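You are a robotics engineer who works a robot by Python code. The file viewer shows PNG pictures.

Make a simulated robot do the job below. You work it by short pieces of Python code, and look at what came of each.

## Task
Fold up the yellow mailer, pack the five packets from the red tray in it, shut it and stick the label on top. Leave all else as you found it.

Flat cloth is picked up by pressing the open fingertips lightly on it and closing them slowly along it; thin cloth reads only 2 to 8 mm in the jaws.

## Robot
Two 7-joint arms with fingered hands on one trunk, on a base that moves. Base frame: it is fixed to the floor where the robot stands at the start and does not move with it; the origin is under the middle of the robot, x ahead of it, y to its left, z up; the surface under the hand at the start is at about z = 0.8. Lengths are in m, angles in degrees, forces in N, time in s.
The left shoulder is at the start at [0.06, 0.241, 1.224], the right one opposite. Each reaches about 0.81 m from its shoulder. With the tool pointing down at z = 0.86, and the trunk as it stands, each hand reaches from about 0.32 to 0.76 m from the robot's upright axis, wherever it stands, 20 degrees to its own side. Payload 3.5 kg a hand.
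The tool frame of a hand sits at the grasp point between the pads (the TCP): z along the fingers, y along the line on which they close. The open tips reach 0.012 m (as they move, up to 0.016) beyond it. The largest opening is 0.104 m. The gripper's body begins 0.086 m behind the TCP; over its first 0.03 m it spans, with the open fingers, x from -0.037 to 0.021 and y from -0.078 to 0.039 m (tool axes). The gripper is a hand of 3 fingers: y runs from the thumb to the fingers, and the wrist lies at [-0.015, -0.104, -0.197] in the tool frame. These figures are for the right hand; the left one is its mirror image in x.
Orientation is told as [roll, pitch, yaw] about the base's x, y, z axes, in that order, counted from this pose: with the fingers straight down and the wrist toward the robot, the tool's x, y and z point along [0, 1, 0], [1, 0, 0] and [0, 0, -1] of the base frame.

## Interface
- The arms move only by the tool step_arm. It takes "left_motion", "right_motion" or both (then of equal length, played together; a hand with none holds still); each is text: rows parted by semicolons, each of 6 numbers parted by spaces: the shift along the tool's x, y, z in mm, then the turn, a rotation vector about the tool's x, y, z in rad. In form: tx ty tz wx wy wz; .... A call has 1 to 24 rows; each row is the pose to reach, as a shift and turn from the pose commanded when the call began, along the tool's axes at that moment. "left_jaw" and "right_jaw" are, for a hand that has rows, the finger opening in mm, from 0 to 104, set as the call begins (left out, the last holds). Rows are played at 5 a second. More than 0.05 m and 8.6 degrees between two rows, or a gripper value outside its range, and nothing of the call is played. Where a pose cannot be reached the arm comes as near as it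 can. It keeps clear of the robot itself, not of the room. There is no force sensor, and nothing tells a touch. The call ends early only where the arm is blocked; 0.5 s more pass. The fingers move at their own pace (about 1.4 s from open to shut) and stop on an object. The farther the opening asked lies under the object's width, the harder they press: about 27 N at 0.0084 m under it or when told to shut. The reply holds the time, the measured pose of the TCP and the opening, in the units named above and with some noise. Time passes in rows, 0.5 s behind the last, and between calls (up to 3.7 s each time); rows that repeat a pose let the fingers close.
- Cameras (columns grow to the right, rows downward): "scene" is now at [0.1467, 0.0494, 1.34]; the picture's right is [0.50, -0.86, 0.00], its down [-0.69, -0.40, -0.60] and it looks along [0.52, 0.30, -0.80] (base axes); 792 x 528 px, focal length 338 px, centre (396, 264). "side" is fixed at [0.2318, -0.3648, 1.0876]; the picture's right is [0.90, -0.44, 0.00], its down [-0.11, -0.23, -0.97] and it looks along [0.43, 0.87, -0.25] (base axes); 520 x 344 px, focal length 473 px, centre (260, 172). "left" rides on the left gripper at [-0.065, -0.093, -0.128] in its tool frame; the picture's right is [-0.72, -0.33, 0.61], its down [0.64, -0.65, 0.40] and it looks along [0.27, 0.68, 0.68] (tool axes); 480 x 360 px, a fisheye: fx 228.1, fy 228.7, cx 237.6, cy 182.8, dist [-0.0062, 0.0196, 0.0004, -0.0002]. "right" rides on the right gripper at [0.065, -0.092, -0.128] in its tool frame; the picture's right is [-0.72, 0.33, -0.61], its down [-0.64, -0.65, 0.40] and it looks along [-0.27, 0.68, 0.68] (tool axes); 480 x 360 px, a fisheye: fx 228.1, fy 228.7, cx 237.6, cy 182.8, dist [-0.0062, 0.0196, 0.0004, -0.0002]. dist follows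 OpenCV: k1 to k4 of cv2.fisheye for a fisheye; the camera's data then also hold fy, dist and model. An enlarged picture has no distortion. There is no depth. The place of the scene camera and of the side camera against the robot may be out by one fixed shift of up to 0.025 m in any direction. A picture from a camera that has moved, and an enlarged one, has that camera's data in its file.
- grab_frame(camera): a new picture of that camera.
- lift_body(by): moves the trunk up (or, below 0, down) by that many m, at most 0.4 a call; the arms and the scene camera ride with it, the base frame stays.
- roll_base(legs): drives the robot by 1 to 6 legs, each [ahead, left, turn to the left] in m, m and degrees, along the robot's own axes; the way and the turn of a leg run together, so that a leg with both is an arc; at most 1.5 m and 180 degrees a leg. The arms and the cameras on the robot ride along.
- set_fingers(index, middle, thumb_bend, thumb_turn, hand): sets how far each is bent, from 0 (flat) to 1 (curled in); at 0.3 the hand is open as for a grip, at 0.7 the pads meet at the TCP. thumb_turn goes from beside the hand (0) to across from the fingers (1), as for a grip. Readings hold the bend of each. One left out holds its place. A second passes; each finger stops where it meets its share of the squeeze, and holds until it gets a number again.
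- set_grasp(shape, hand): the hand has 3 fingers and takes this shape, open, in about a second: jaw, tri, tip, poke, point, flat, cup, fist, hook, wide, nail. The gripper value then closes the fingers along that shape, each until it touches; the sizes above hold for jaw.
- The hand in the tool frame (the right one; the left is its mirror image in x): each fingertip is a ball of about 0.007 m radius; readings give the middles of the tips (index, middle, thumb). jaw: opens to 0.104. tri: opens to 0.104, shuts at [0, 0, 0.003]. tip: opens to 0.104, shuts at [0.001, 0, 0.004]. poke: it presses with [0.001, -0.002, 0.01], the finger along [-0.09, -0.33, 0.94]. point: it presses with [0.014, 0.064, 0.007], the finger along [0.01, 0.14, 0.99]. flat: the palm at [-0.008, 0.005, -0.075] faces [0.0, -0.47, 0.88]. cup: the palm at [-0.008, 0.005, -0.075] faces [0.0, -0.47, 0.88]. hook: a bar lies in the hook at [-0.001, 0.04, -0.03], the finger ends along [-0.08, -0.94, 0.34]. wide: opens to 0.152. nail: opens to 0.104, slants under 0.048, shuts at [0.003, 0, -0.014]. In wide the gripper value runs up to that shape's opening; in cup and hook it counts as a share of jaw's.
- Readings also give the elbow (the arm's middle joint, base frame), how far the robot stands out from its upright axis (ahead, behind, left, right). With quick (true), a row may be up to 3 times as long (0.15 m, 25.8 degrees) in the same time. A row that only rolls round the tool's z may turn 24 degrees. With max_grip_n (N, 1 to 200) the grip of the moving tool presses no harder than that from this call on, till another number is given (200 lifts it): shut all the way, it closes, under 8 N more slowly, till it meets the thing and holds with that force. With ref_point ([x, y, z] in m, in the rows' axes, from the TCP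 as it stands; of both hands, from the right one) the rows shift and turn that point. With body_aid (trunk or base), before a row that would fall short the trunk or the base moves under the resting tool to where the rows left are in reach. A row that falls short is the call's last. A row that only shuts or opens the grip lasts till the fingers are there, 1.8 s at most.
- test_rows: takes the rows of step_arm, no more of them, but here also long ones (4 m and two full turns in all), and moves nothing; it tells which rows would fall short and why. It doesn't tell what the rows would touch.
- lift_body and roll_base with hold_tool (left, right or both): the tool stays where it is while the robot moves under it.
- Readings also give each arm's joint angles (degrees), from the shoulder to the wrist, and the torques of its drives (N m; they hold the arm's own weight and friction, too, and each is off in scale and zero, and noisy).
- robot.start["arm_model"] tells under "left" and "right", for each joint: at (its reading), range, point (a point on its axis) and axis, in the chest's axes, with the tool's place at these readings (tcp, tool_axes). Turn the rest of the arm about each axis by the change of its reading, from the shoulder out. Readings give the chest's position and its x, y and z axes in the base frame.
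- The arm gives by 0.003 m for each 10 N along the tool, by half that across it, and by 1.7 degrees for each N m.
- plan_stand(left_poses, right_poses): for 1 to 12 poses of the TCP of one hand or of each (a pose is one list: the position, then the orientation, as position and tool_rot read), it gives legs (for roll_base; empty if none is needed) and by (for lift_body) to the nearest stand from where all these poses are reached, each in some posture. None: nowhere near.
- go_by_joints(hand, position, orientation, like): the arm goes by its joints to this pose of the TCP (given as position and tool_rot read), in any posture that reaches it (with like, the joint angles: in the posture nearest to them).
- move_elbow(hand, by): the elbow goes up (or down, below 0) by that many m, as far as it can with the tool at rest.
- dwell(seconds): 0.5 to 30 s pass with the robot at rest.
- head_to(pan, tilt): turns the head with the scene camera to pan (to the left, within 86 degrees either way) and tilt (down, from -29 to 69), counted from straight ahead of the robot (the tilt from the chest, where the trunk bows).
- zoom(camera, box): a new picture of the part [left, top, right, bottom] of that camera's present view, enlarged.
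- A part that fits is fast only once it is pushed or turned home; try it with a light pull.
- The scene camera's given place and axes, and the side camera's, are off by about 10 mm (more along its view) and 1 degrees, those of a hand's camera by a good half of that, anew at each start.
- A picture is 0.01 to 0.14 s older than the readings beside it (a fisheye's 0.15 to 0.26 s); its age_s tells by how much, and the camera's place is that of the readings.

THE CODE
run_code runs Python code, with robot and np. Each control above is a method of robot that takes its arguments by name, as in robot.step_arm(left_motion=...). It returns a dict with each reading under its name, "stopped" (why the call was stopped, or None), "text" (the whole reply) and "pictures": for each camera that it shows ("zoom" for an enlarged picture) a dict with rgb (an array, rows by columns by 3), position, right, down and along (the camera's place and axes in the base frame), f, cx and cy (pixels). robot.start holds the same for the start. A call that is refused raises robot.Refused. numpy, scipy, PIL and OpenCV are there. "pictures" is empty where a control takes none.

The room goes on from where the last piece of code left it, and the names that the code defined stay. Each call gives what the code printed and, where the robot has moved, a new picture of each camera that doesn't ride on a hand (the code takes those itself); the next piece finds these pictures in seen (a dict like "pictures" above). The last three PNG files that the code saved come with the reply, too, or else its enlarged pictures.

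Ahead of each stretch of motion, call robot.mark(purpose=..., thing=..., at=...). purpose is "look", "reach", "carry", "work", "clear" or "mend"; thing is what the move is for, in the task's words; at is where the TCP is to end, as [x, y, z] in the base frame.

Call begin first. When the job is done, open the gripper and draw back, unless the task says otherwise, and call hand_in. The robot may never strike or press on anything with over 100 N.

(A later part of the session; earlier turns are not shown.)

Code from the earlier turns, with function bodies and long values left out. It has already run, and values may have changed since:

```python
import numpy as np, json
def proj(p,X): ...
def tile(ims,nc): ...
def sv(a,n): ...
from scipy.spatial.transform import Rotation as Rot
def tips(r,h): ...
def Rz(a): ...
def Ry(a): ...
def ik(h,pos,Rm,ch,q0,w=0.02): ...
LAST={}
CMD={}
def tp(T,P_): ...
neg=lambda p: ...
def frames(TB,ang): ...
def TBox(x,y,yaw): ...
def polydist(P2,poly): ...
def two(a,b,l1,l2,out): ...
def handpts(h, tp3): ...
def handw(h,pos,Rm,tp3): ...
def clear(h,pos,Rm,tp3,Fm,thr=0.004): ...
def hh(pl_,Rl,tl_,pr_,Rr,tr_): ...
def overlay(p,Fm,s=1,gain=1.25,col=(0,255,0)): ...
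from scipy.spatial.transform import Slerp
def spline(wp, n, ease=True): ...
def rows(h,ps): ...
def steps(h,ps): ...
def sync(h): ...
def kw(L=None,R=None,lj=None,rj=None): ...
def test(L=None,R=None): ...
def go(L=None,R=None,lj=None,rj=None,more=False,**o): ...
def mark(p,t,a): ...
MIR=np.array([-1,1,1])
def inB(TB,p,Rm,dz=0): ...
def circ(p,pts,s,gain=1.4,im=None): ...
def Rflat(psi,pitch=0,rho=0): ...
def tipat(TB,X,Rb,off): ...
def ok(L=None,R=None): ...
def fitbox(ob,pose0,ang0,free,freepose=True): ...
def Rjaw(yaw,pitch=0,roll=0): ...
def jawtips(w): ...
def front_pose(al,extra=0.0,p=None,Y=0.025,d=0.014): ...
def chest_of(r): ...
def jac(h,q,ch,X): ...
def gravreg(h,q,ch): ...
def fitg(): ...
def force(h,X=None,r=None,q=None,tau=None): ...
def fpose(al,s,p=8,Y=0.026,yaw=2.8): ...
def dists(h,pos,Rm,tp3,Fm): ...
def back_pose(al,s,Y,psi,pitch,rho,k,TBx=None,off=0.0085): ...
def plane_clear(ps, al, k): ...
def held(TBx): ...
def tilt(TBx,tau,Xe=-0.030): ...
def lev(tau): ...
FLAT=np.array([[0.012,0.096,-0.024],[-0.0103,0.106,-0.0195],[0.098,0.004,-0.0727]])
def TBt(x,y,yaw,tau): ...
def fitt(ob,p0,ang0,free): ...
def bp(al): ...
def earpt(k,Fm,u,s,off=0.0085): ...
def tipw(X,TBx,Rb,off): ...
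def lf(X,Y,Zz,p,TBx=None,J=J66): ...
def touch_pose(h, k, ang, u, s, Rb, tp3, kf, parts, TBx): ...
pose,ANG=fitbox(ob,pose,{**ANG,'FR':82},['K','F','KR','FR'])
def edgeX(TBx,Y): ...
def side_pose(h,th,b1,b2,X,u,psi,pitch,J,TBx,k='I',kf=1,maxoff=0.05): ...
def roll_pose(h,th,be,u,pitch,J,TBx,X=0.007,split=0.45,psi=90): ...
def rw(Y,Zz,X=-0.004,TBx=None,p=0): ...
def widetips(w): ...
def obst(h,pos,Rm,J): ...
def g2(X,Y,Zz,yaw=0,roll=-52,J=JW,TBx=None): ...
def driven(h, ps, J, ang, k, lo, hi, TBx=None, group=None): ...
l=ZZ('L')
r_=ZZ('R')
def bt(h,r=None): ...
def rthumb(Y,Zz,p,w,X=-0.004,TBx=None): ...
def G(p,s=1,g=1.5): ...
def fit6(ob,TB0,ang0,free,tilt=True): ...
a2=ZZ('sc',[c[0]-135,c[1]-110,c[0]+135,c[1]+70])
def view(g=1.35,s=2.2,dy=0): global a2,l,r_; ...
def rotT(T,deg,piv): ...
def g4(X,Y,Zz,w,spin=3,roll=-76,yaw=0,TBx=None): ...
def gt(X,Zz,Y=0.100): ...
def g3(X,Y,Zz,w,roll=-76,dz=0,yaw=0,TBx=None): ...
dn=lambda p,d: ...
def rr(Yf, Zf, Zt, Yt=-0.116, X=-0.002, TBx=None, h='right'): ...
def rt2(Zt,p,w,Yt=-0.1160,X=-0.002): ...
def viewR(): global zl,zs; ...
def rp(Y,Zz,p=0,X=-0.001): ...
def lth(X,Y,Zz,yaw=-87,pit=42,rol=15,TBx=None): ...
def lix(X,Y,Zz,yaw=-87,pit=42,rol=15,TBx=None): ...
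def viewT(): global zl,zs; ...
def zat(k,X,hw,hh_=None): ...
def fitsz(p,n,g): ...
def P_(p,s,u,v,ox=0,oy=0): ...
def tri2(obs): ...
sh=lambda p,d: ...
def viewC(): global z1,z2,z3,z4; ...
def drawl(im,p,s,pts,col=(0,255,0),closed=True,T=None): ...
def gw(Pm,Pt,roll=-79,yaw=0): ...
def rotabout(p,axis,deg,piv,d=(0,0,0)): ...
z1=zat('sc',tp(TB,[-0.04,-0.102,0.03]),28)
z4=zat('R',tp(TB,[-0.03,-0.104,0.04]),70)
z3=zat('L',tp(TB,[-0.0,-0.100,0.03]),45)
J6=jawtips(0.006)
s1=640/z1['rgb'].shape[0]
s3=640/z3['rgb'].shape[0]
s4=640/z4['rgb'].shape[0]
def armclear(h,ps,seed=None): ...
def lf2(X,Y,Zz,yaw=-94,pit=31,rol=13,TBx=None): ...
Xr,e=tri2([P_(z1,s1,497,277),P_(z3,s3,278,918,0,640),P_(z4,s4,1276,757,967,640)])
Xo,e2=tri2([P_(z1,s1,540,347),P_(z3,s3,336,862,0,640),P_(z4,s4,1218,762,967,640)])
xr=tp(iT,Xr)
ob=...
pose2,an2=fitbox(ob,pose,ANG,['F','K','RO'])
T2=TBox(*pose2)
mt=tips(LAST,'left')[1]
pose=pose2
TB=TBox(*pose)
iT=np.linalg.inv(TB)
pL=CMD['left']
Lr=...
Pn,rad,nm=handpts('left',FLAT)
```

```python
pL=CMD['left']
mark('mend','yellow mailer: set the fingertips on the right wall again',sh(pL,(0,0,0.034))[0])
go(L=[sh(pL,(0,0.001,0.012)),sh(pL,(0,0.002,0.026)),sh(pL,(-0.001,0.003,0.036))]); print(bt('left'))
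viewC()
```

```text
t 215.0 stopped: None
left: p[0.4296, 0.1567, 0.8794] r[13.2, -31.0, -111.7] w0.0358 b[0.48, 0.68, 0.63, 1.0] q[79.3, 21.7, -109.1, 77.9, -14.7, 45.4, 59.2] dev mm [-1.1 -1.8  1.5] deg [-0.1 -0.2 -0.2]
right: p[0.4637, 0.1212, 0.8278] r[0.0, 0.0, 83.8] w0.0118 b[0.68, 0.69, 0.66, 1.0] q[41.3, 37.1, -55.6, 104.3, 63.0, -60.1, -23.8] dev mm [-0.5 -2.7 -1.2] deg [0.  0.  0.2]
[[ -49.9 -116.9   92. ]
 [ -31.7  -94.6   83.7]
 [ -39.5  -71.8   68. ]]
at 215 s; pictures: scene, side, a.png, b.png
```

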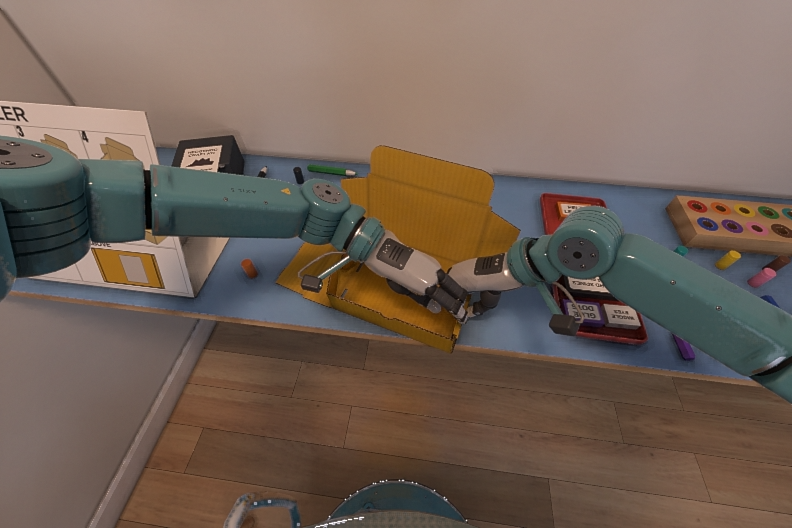

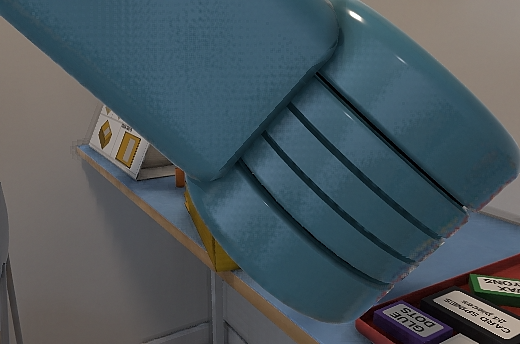

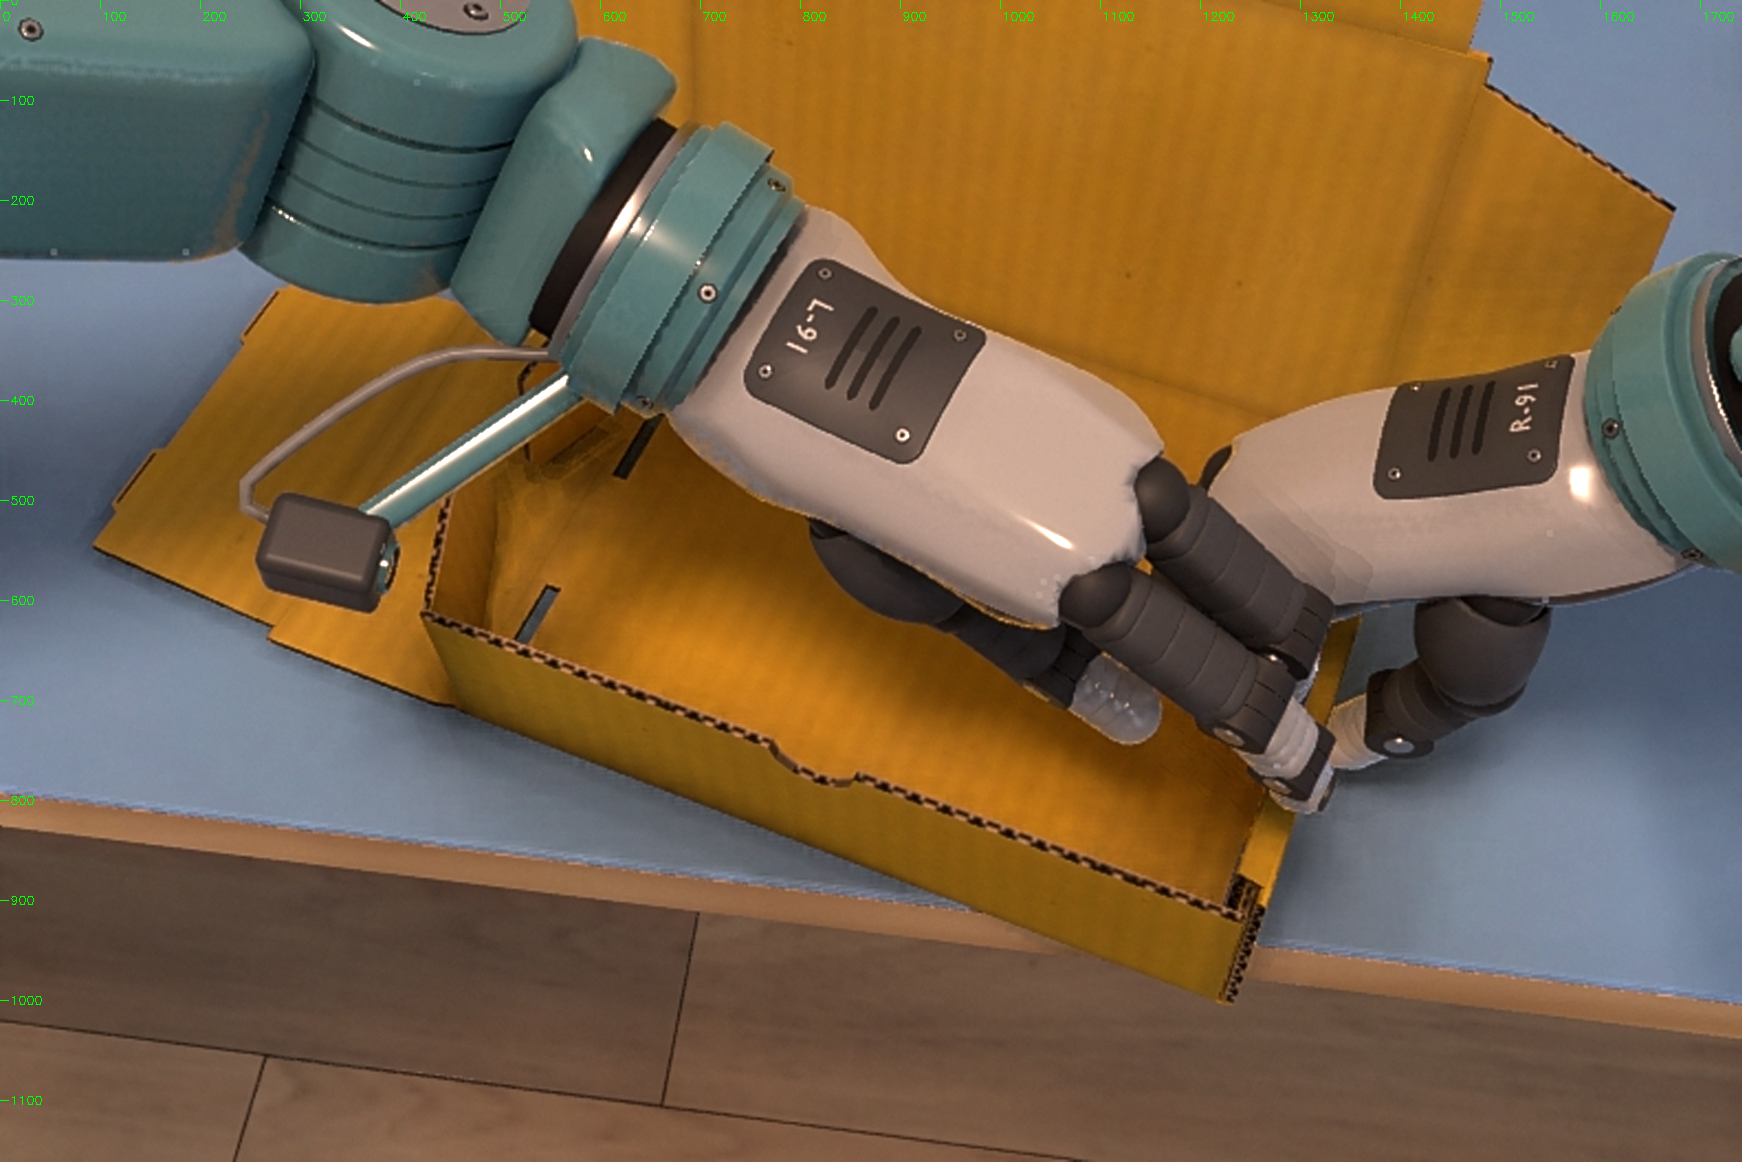

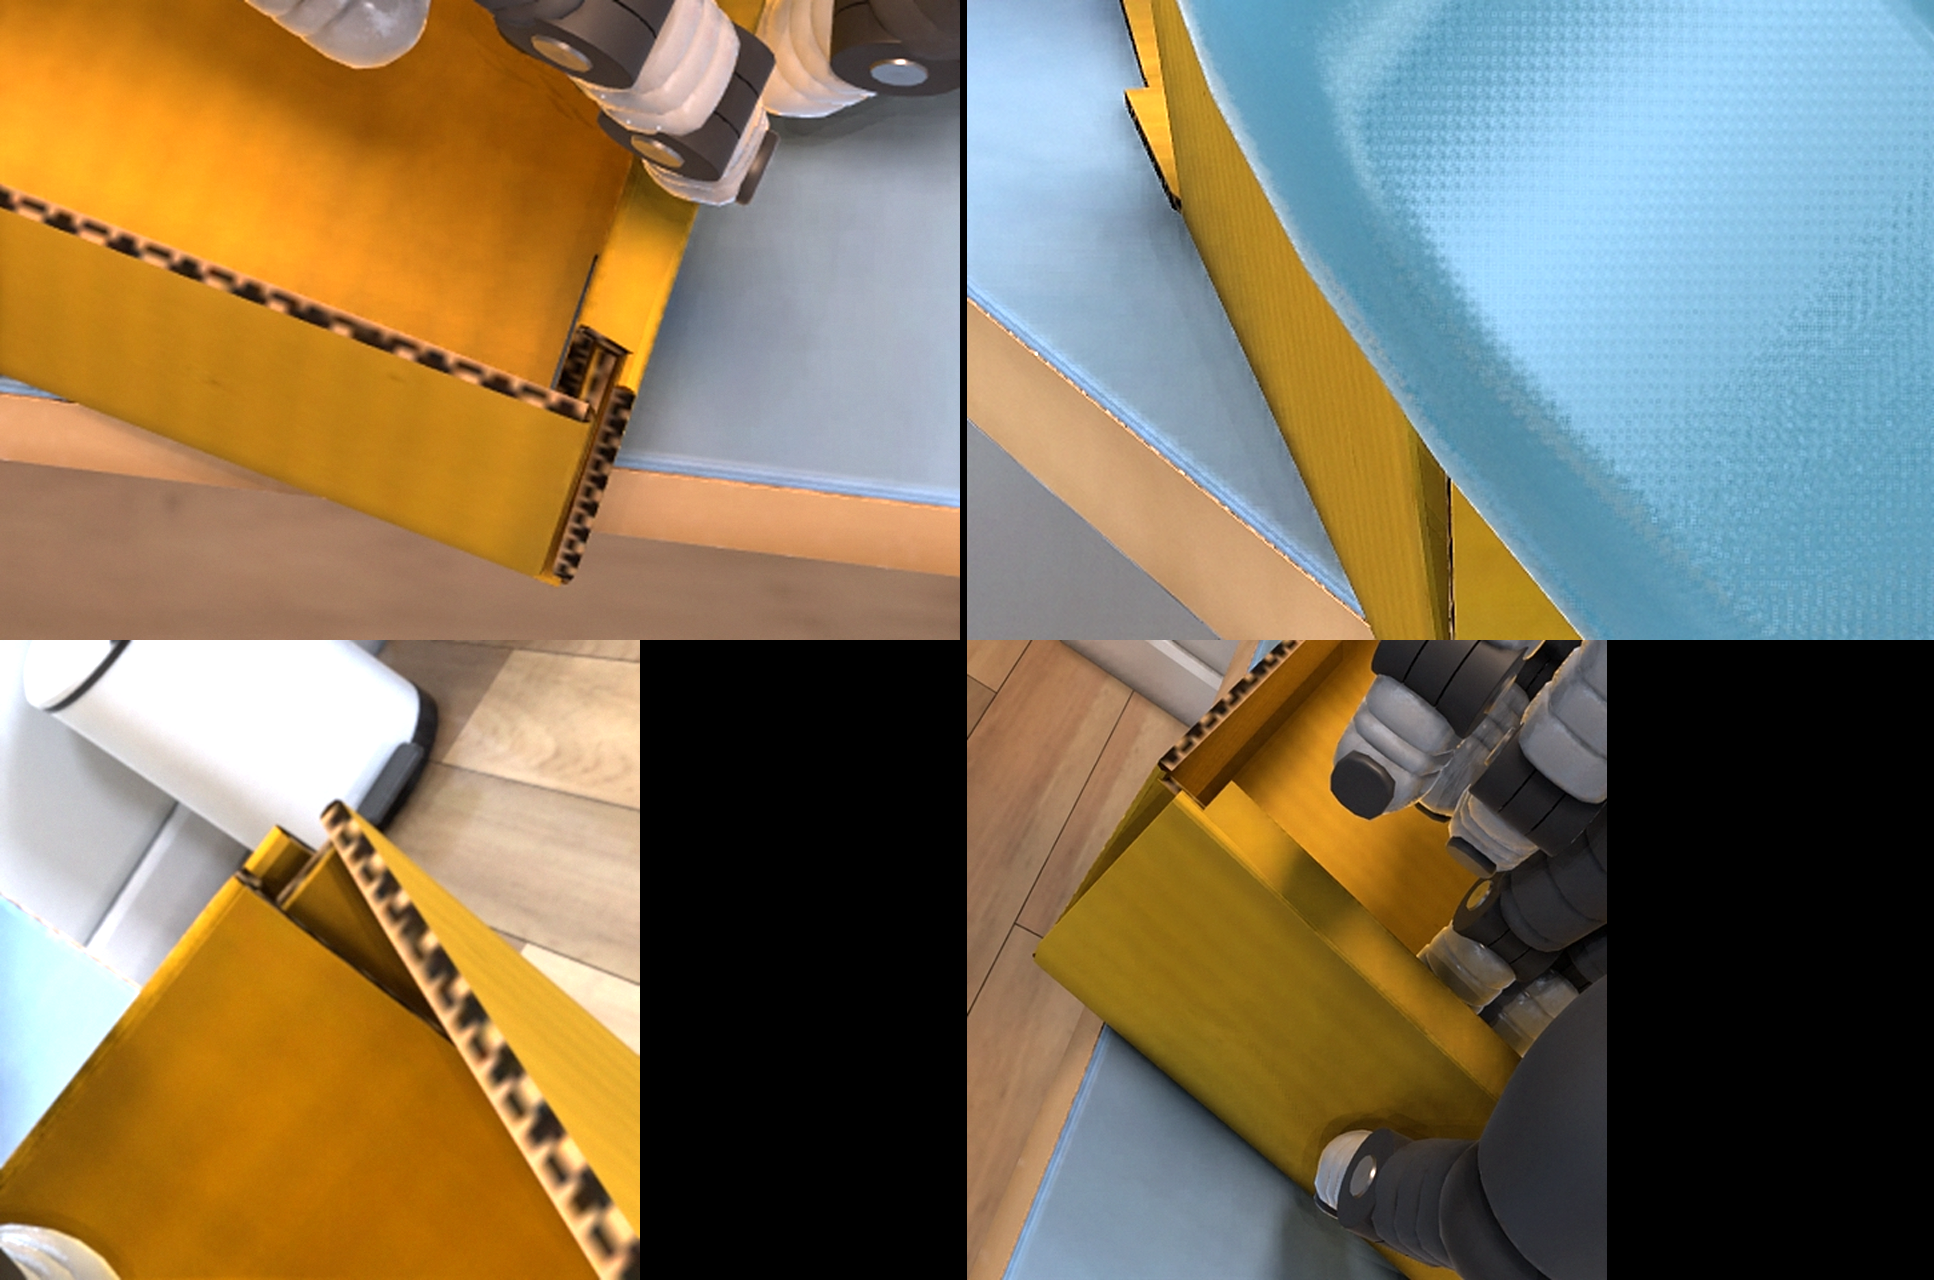

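```python
ob=[(a2,2.2,1241,916,'F',(0.057,0.1045)),(a2,2.2,425,614,'F',(0.057,-0.1045)),(a2,2.2,1260,909,'RO',(0.057,-0.065)),(a2,2.2,1232,1000,'RO',(0,-0.065)),(a2,2.2,1490,57,'lid',(0.124,-0.0965)),(a2,2.2,1674,209,'DR',(0.0485,0.1)),
 (a2,2.2,459,708,'F',(0,-0.1045)),(a2,2.2,93,546,'LI',(0.0545,0.058)),(a2,2.2,553,587,'base',(-0.0215,0.101)),(a2,2.2,620,478,'base',(0.0215,0.101)),(a2,2.2,268,639,'LO',(0.057,0.065)),(a2,2.2,519,380,'KL',(0.0595,-0.04))]
pose2,an2=fitbox(ob,pose,ANG,['F','K','RO','KL'])
pose=pose2; TB=TBox(*pose); iT=np.linalg.inv(TB); ANG.update({k:float(an2[k]) for k in ['F','K','RO','KL']}); Fm=frames(TB,ANG)
eF=tp(iT,tp(Fm['FL'],[0.018,0.054,0])); eK=tp(iT,tp(Fm['KL'],[0.018,-0.054,0])); print(eF,eK)
def gw(Pm,Pt,roll=-79,yaw=0,wr=(0.05,0.135)):
    d=np.array(Pm)-Pt; best=None
    for w in np.arange(*wr,0.0005):
        J=widetips(w)*MIR
        for sp in np.arange(-5,30,0.5):
            Rb=Rjaw(yaw,0,roll)@Rz(sp); e=Rb@(J[1]-J[2])-d; e=np.hypot(e[0],e[2])
            if best is None or e<best[0]: best=(e,Rb,sp,w,J)
    e,Rb,sp,w,J=best; return tipat(TB,Pm,Rb,J[1]),w,sp,np.round(np.array(Pm)+Rb@(J[2]-J[1]),4)
for yw in(0,5,10):
    pG,wG,sp,t_=gw((eK[0]-0.004,0.098,0.060),(eF[0]+0.001,0,0.063),yaw=yw); print(yw,wG,sp,t_,clear('left',*pG,widetips(wG),Fm,0.008),obst('left',*pG,widetips(wG)),armclear('left',pG),np.round(ik('left',*pG,chest_of(LAST),[48,49,-93,84,39,37,91])[0]))
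```

```text
pose [ 0.4794  0.2277 -8.7441] {'F': 83.4, 'FR': 98.0, 'FL': 68.9, 'K': 82.4, 'lid': -0.5, 'DR': 2.5, 'KR': 98.0, 'KL': 71.1, 'RO': 88.6, 'RS': 65.0, 'RI': 113.0, 'DL': 1.0, 'LO': 0.0} res [0.1 0.1 0.4 2.8 1.1 0.7 3.3 0.8 1.3 0.8 0.6 0.6]
[-0.05302473  0.11097994  0.05707229] [0.0537619  0.11033051 0.0572779 ]
0 0.08500000000000003 4.5 [-0.052   0.0989  0.0633] ['FL/thumb:1', 'KL/middle:-4'] {'orange cap': 6, 'blue cap': 123, 'card': 3} (-1, array([0.209, 0.573, 1.061]), array([0.422, 0.539, 0.883])) [ 58.  37. -94.  59.  12.  52. 125.]
5 0.08550000000000003 4.5 [-0.0522  0.09    0.0632] ['FL/thumb:3', 'KL/middle:-4'] {'orange cap': 16, 'blue cap': 128, 'card': 18} (14, array([0.194, 0.585, 1.061]), array([0.403, 0.527, 0.883])) [ 56.  40. -93.  66.  17.  44. 119.]
10 0.08650000000000004 4.5 [-0.0521  0.081   0.0631] ['FL/thumb:6', 'KL/middle:-5'] {'orange cap': 30, 'blue cap': 133, 'card': 37} (33, array([0.18 , 0.592, 1.058]), array([0.385, 0.514, 0.883])) [ 53.  43. -90.  73.  23.  37. 113.]
at 215 s; pictures: none, as the robot has not moved
```

```python
pG,wG,sp,t_=gw((0.048,0.101,0.060),(-0.050,0,0.0635),yaw=10,roll=-77); print(wG,sp,t_,obst('left',*pG,widetips(wG)),armclear('left',pG))
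hovG=dn(pG,-0.014); p0=CMD['left']; sl_=Slerp([0,1],Rot.from_matrix([p0[1],pG[1]])); print(np.degrees(Rot.from_matrix(pG[1]@p0[1].T).magnitude()),tp(iT,p0[0]))
wp=[p0,(tp(TB,[-0.052,-0.06,0.104]),sl_(0.10).as_matrix()),(tp(TB,[-0.046,-0.015,0.115]),sl_(0.38).as_matrix()),(tp(TB,[-0.022,0.05,0.108]),sl_(0.78).as_matrix()),hovG]
Lr=spline(wp,19); J0=np.array(LAST['left_fingertips'])*MIR; good=True
for i,a_ in enumerate(Lr):
    Jx=widetips(min(wG,0.02+0.015*(i+2))); cl=clear('left',*a_,Jx,Fm,0.005); d=hh(*a_,Jx,*CMD['right'],J6); o=obst('left',*a_,Jx)
    print(np.round(tp(iT,a_[0])*1000),cl,d[0],o,armclear('left',a_)[0])
print(ok(Lr))
```

```text
0.08250000000000003 4.5 [-0.0499  0.0845  0.0635] {'orange cap': 32, 'blue cap': 131, 'card': 37} (33, array([0.18 , 0.596, 1.063]), array([0.385, 0.517, 0.89 ]))
111.25695658776937 [-0.03761848 -0.07580248  0.07735455]
[-43. -72.  86.] [] 10 {'orange cap': 172, 'blue cap': 221, 'card': 195} 149
[-48. -67.  96.] [] 13 {'orange cap': 170, 'blue cap': 225, 'card': 187} 145
[-52. -61. 103.] [] 15 {'orange cap': 165, 'blue cap': 227, 'card': 178} 141
[-53. -55. 106.] [] 15 {'orange cap': 155, 'blue cap': 224, 'card': 167} 135
[-52. -46. 110.] [] 14 {'orange cap': 144, 'blue cap': 220, 'card': 155} 128
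[-51. -37. 112.] [] 15 {'orange cap': 131, 'blue cap': 217, 'card': 141} 119
[-49. -26. 114.] [] 17 {'orange cap': 117, 'blue cap': 214, 'card': 126} 110
[-46. -14. 115.] [] 25 {'orange cap': 102, 'blue cap': 213, 'card': 112} 99
[-43.  -2. 115.] [] 37 {'orange cap': 89, 'blue cap': 215, 'card': 98} 89
[-38.  10. 114.] [] 49 {'orange cap': 78, 'blue cap': 216, 'card': 86} 80
[-34.  22. 112.] [] 62 {'orange cap': 70, 'blue cap': 215, 'card': 76} 72
[-29.  34. 111.] [] 75 {'orange cap': 65, 'blue cap': 209, 'card': 69} 65
[-24.  46. 109.] [] 89 {'orange cap': 63, 'blue cap': 195, 'card': 63} 59
[-19.  57. 106.] [] 102 {'orange cap': 62, 'blue cap': 183, 'card': 58} 54
[-15.  67. 101.] [] 115 {'orange cap': 58, 'blue cap': 171, 'card': 53} 49
[-11.  75.  96.] [] 126 {'orange cap': 54, 'blue cap': 161, 'card': 49} 45
[-7. 83. 91.] [] 136 {'orange cap': 50, 'blue cap': 151, 'card': 46} 42
[-4. 89. 86.] [] 145 {'orange cap': 46, 'blue cap': 143, 'card': 43} 39
[-2. 95. 82.] [] 149 {'orange cap': 42, 'blue cap': 135, 'card': 41} 37
NOT OK [(13, np.float64(8.8))] every row is in reach
left fingertips at the last pose, as now bent (base frame): [[0.526, 0.313, 0.892], [0.504, 0.319, 0.873], [0.476, 0.317, 0.881]]
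False
at 215 s; pictures: scene, side
```

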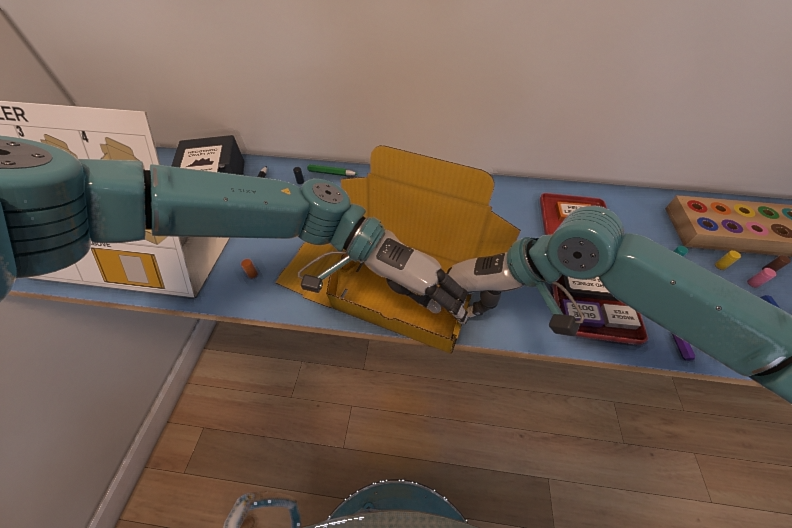

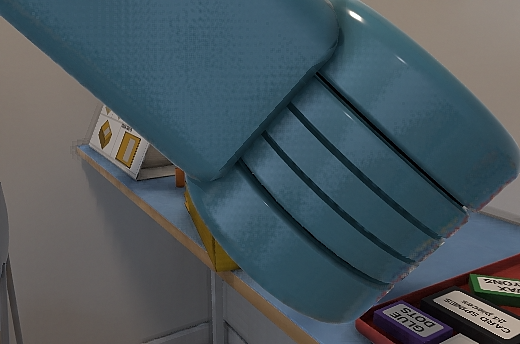

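```python
Lr=spline(wp,20)
if ok(Lr):
    mark('mend','yellow mailer: set the front and back walls upright again',hovG[0])
    go(L=Lr,lj=round(wG*1000)); print(bt('left'),LAST['left_elbow']); view(dy=-15); sv(tile([G(l,1.9,1.3),G(r_,1.9,1.3)],2),'b.png')
```

```text
t 219.5 stopped: None
left: p[0.4909, 0.3198, 0.8842] r[-76.9, -4.6, -0.1] w0.0821 b[0.38, 0.38, 0.38, 0.99] q[62.5, 44.7, -102.4, 77.8, 35.1, 36.2, 104.7] dev mm [-1.3 -2.1  1.8] deg [ 0.1 -0.2 -0.3]
right: p[0.4638, 0.121, 0.8278] r[0.0, 0.1, 83.9] w0.0113 b[0.68, 0.69, 0.67, 1.0] q[41.2, 37.0, -55.7, 104.0, 63.0, -60.0, -24.1] dev mm [-0.4 -2.9 -1.2] deg [-0.1  0.   0.3]
[[ 45.9  95.1  92.4]
 [ 46.8  98.5  75.8]
 [-50.   82.1  79.1]] [0.1909, 0.6025, 1.0868]
at 219 s; pictures: scene, side, a.png, b.png
```

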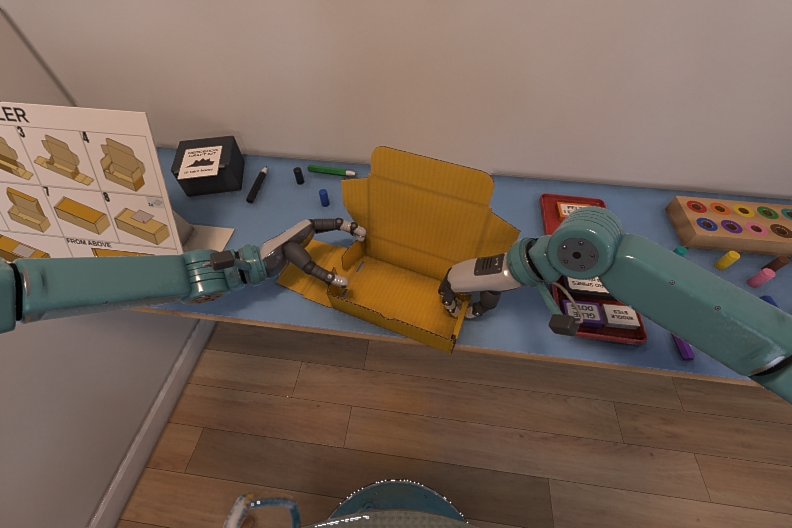

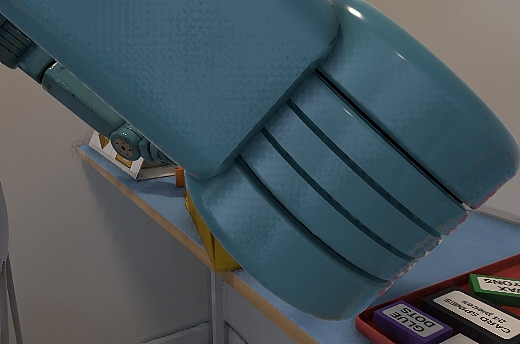

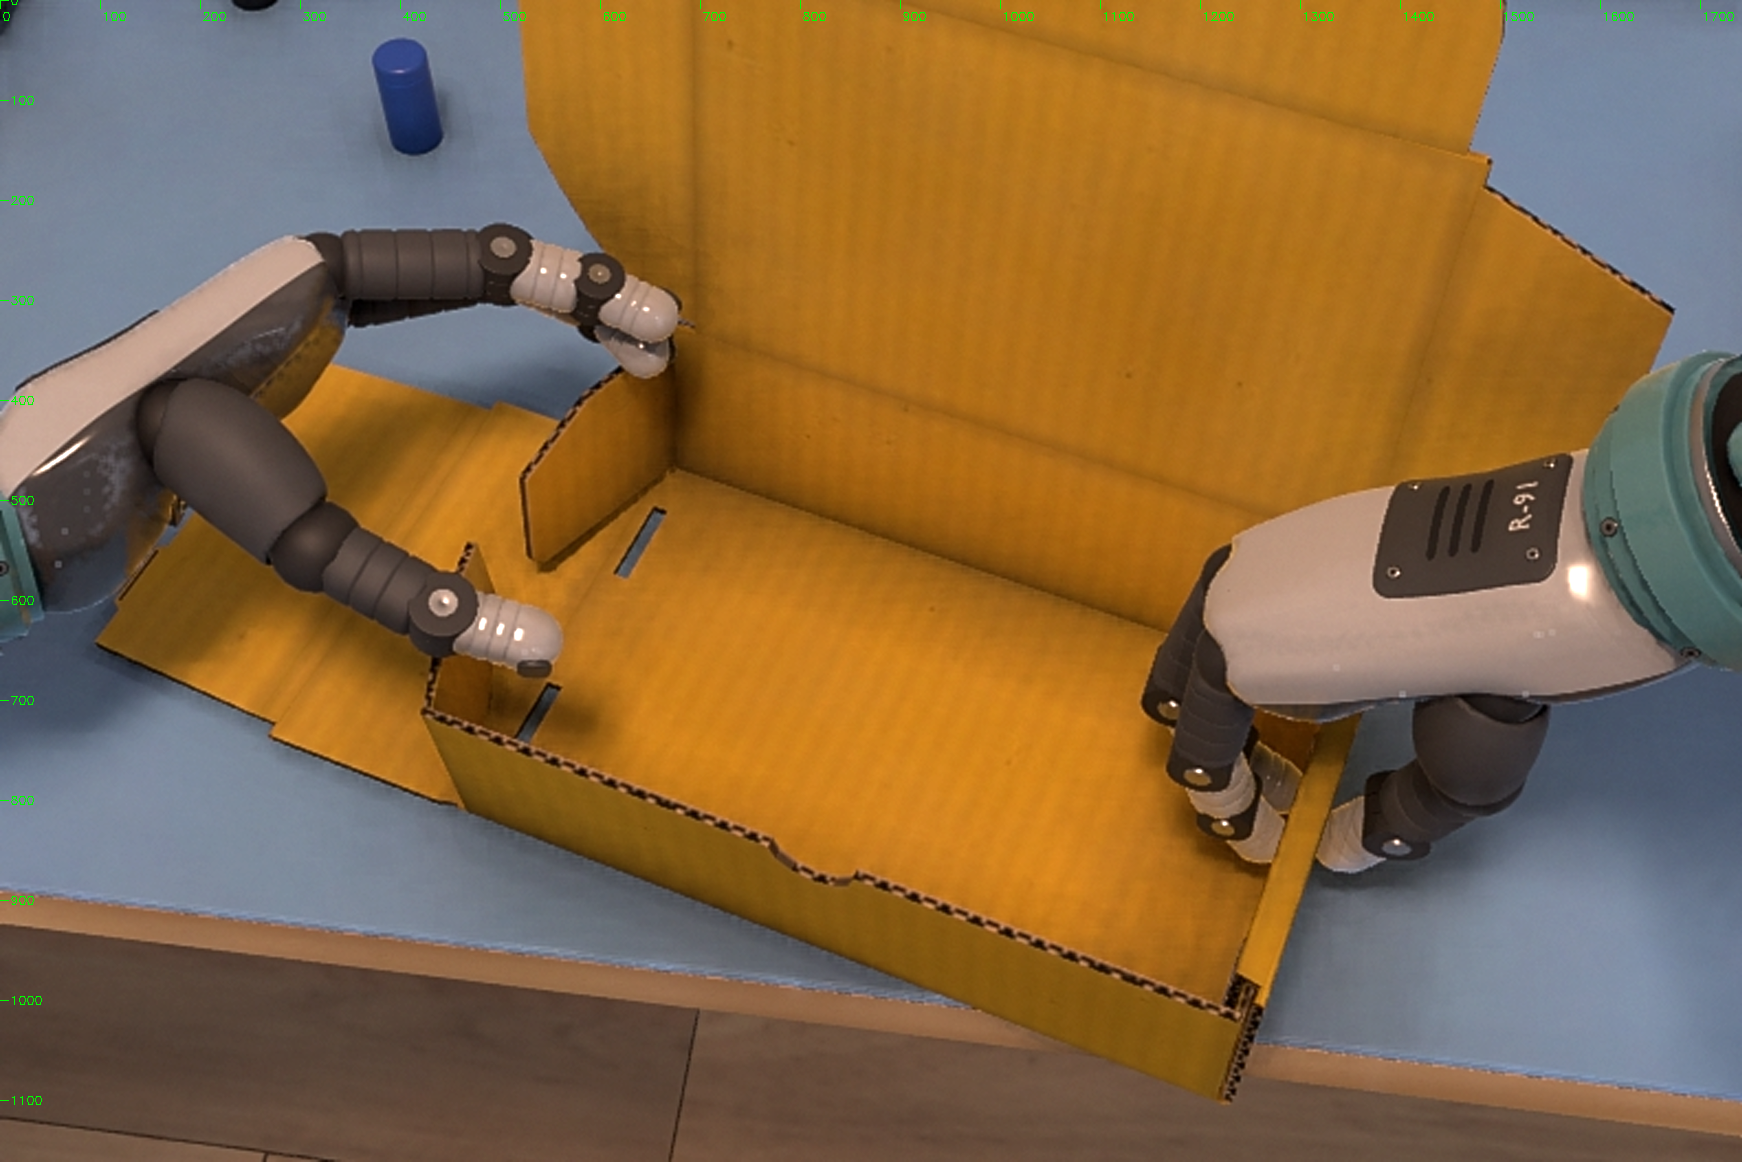

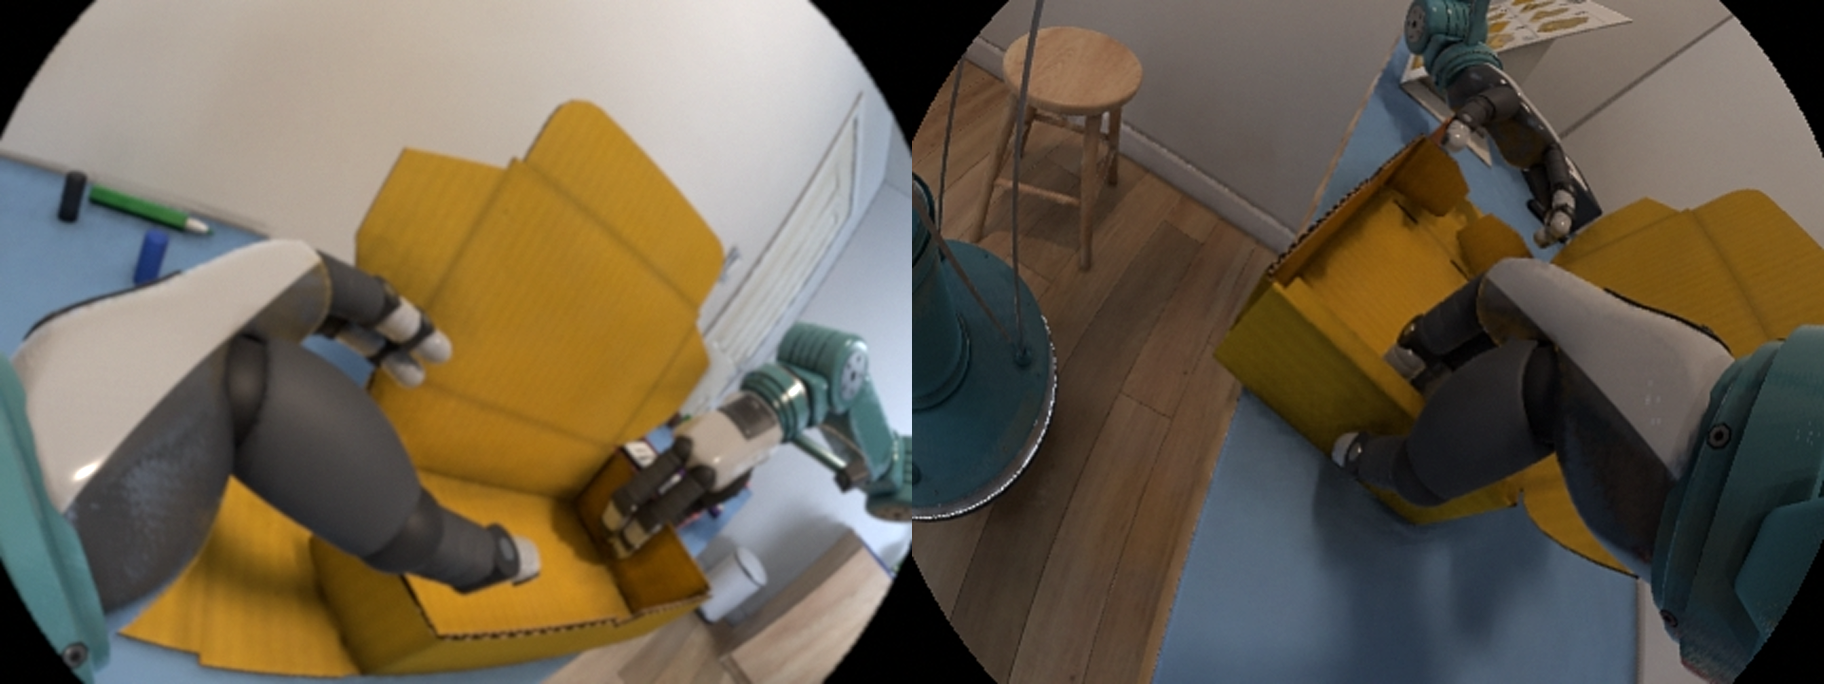

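```python
pG,wG,sp,t_=gw((0.048,0.102,0.060),(-0.055,0,0.060),yaw=10,roll=-77); print(wG,sp,t_,obst('left',*dn(pG,0.005),widetips(wG)))
Lr=[dn(pG,-0.008),dn(pG,0.0),dn(pG,0.008),dn(pG,0.014)]
go(L=Lr,lj=round(wG*1000)); print(bt('left'),force('left'),LAST['left_fingertips']); view(dy=-15)
z1=zat('sc',tp(TB,[0,0.105,0.05]),45); z4=zat('R',tp(TB,[0,0.105,0.05]),45); sv(tile([fitsz(z1,700,1.6),fitsz(z4,700,1.8)],2),'b.png')
```

```text
0.08750000000000004 6.0 [-0.0549  0.0853  0.0604] {'orange cap': 28, 'blue cap': 131, 'card': 33}
t 220.8 stopped: None
left: p[0.4901, 0.3205, 0.8619] r[-77.5, -6.8, -0.6] w0.0876 b[0.36, 0.36, 0.36, 0.96] q[59.2, 41.0, -101.7, 70.0, 34.3, 42.2, 103.4] dev mm [ 0.4 -2.7  9. ] deg [-0.6 -1.  -0.6]
right: p[0.4635, 0.1209, 0.8279] r[-0.1, 0.0, 83.7] w0.0113 b[0.68, 0.69, 0.67, 1.0] q[41.2, 37.0, -55.7, 103.9, 63.0, -59.9, -24.2] dev mm [-0.7 -3.  -1.1] deg [-0.  -0.1  0.1]
[[ 46.6  95.3  72.6]
 [ 48.8  98.4  60.3]
 [-54.4  82.2  59.8]] [-2.1  1.  15.3] [[-0.0062, 0.0509, 0.0039], [0.0066, 0.052, 0.004], [-0.0053, -0.0518, 0.0028]]
at 221 s; pictures: scene, side, a.png
```

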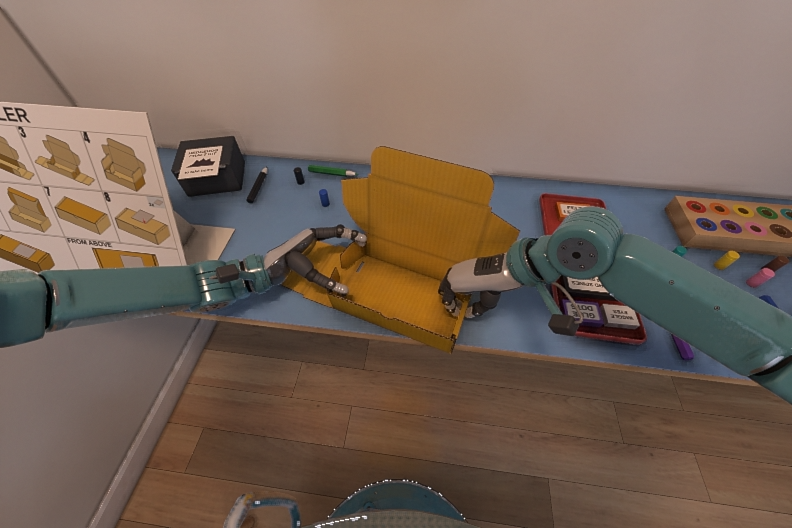

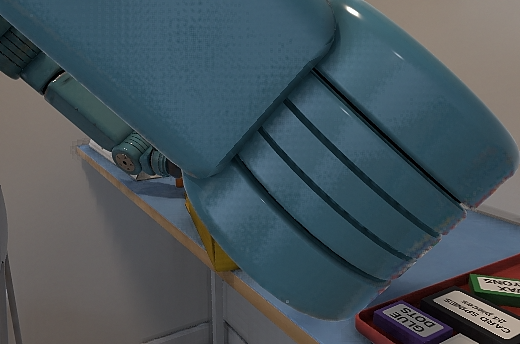

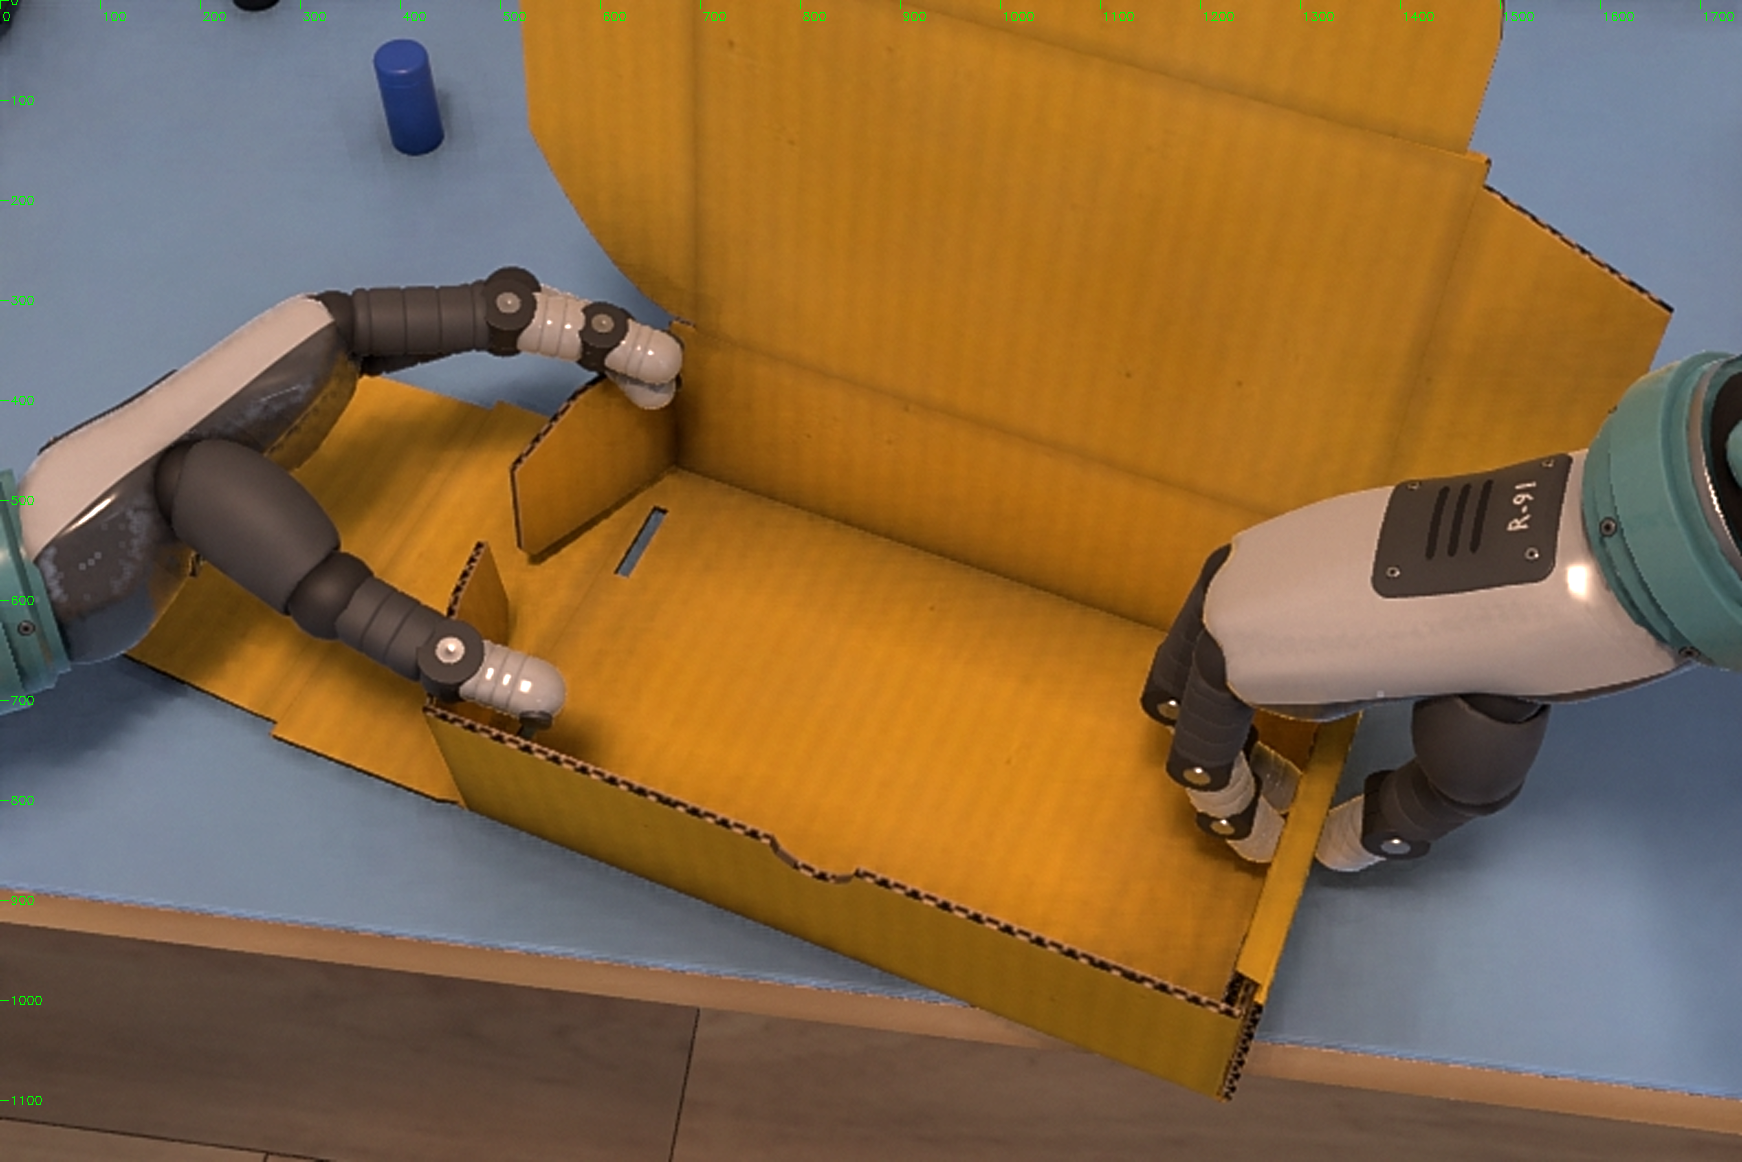

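```python
p0=CMD['left']
go(L=[sh(p0,(0,-0.002,-0.002)),sh(p0,(0,-0.005,-0.004))],lj=69); print(bt('left'),force('left'),LAST['left_fingertips']); view(dy=-15)
```

```text
t 221.7 stopped: None
left: p[0.4913, 0.318, 0.8595] r[-77.4, -7.1, -0.5] w0.0672 b[0.45, 0.42, 0.45, 0.96] q[58.8, 40.3, -101.4, 69.4, 34.4, 42.2, 102.8] dev mm [ 2.4 -0.2 10.6] deg [-0.5 -1.3 -0.5]
right: p[0.4632, 0.121, 0.828] r[0.0, 0.1, 83.9] w0.0105 b[0.68, 0.69, 0.67, 1.0] q[41.2, 37.0, -55.7, 103.9, 63.0, -59.9, -24.2] dev mm [-1.  -2.9 -1. ] deg [-0.1  0.   0.3]
[[ 36.2  91.1  69. ]
 [ 42.3  95.1  57.6]
 [-41.4  80.7  60.1]] [-2.5  2.4 20.5] [[-0.0063, 0.0387, 0.0042], [0.0062, 0.0439, 0.0038], [-0.007, -0.0401, 0.0032]]
at 222 s; pictures: scene, side, b.png, a.png
```

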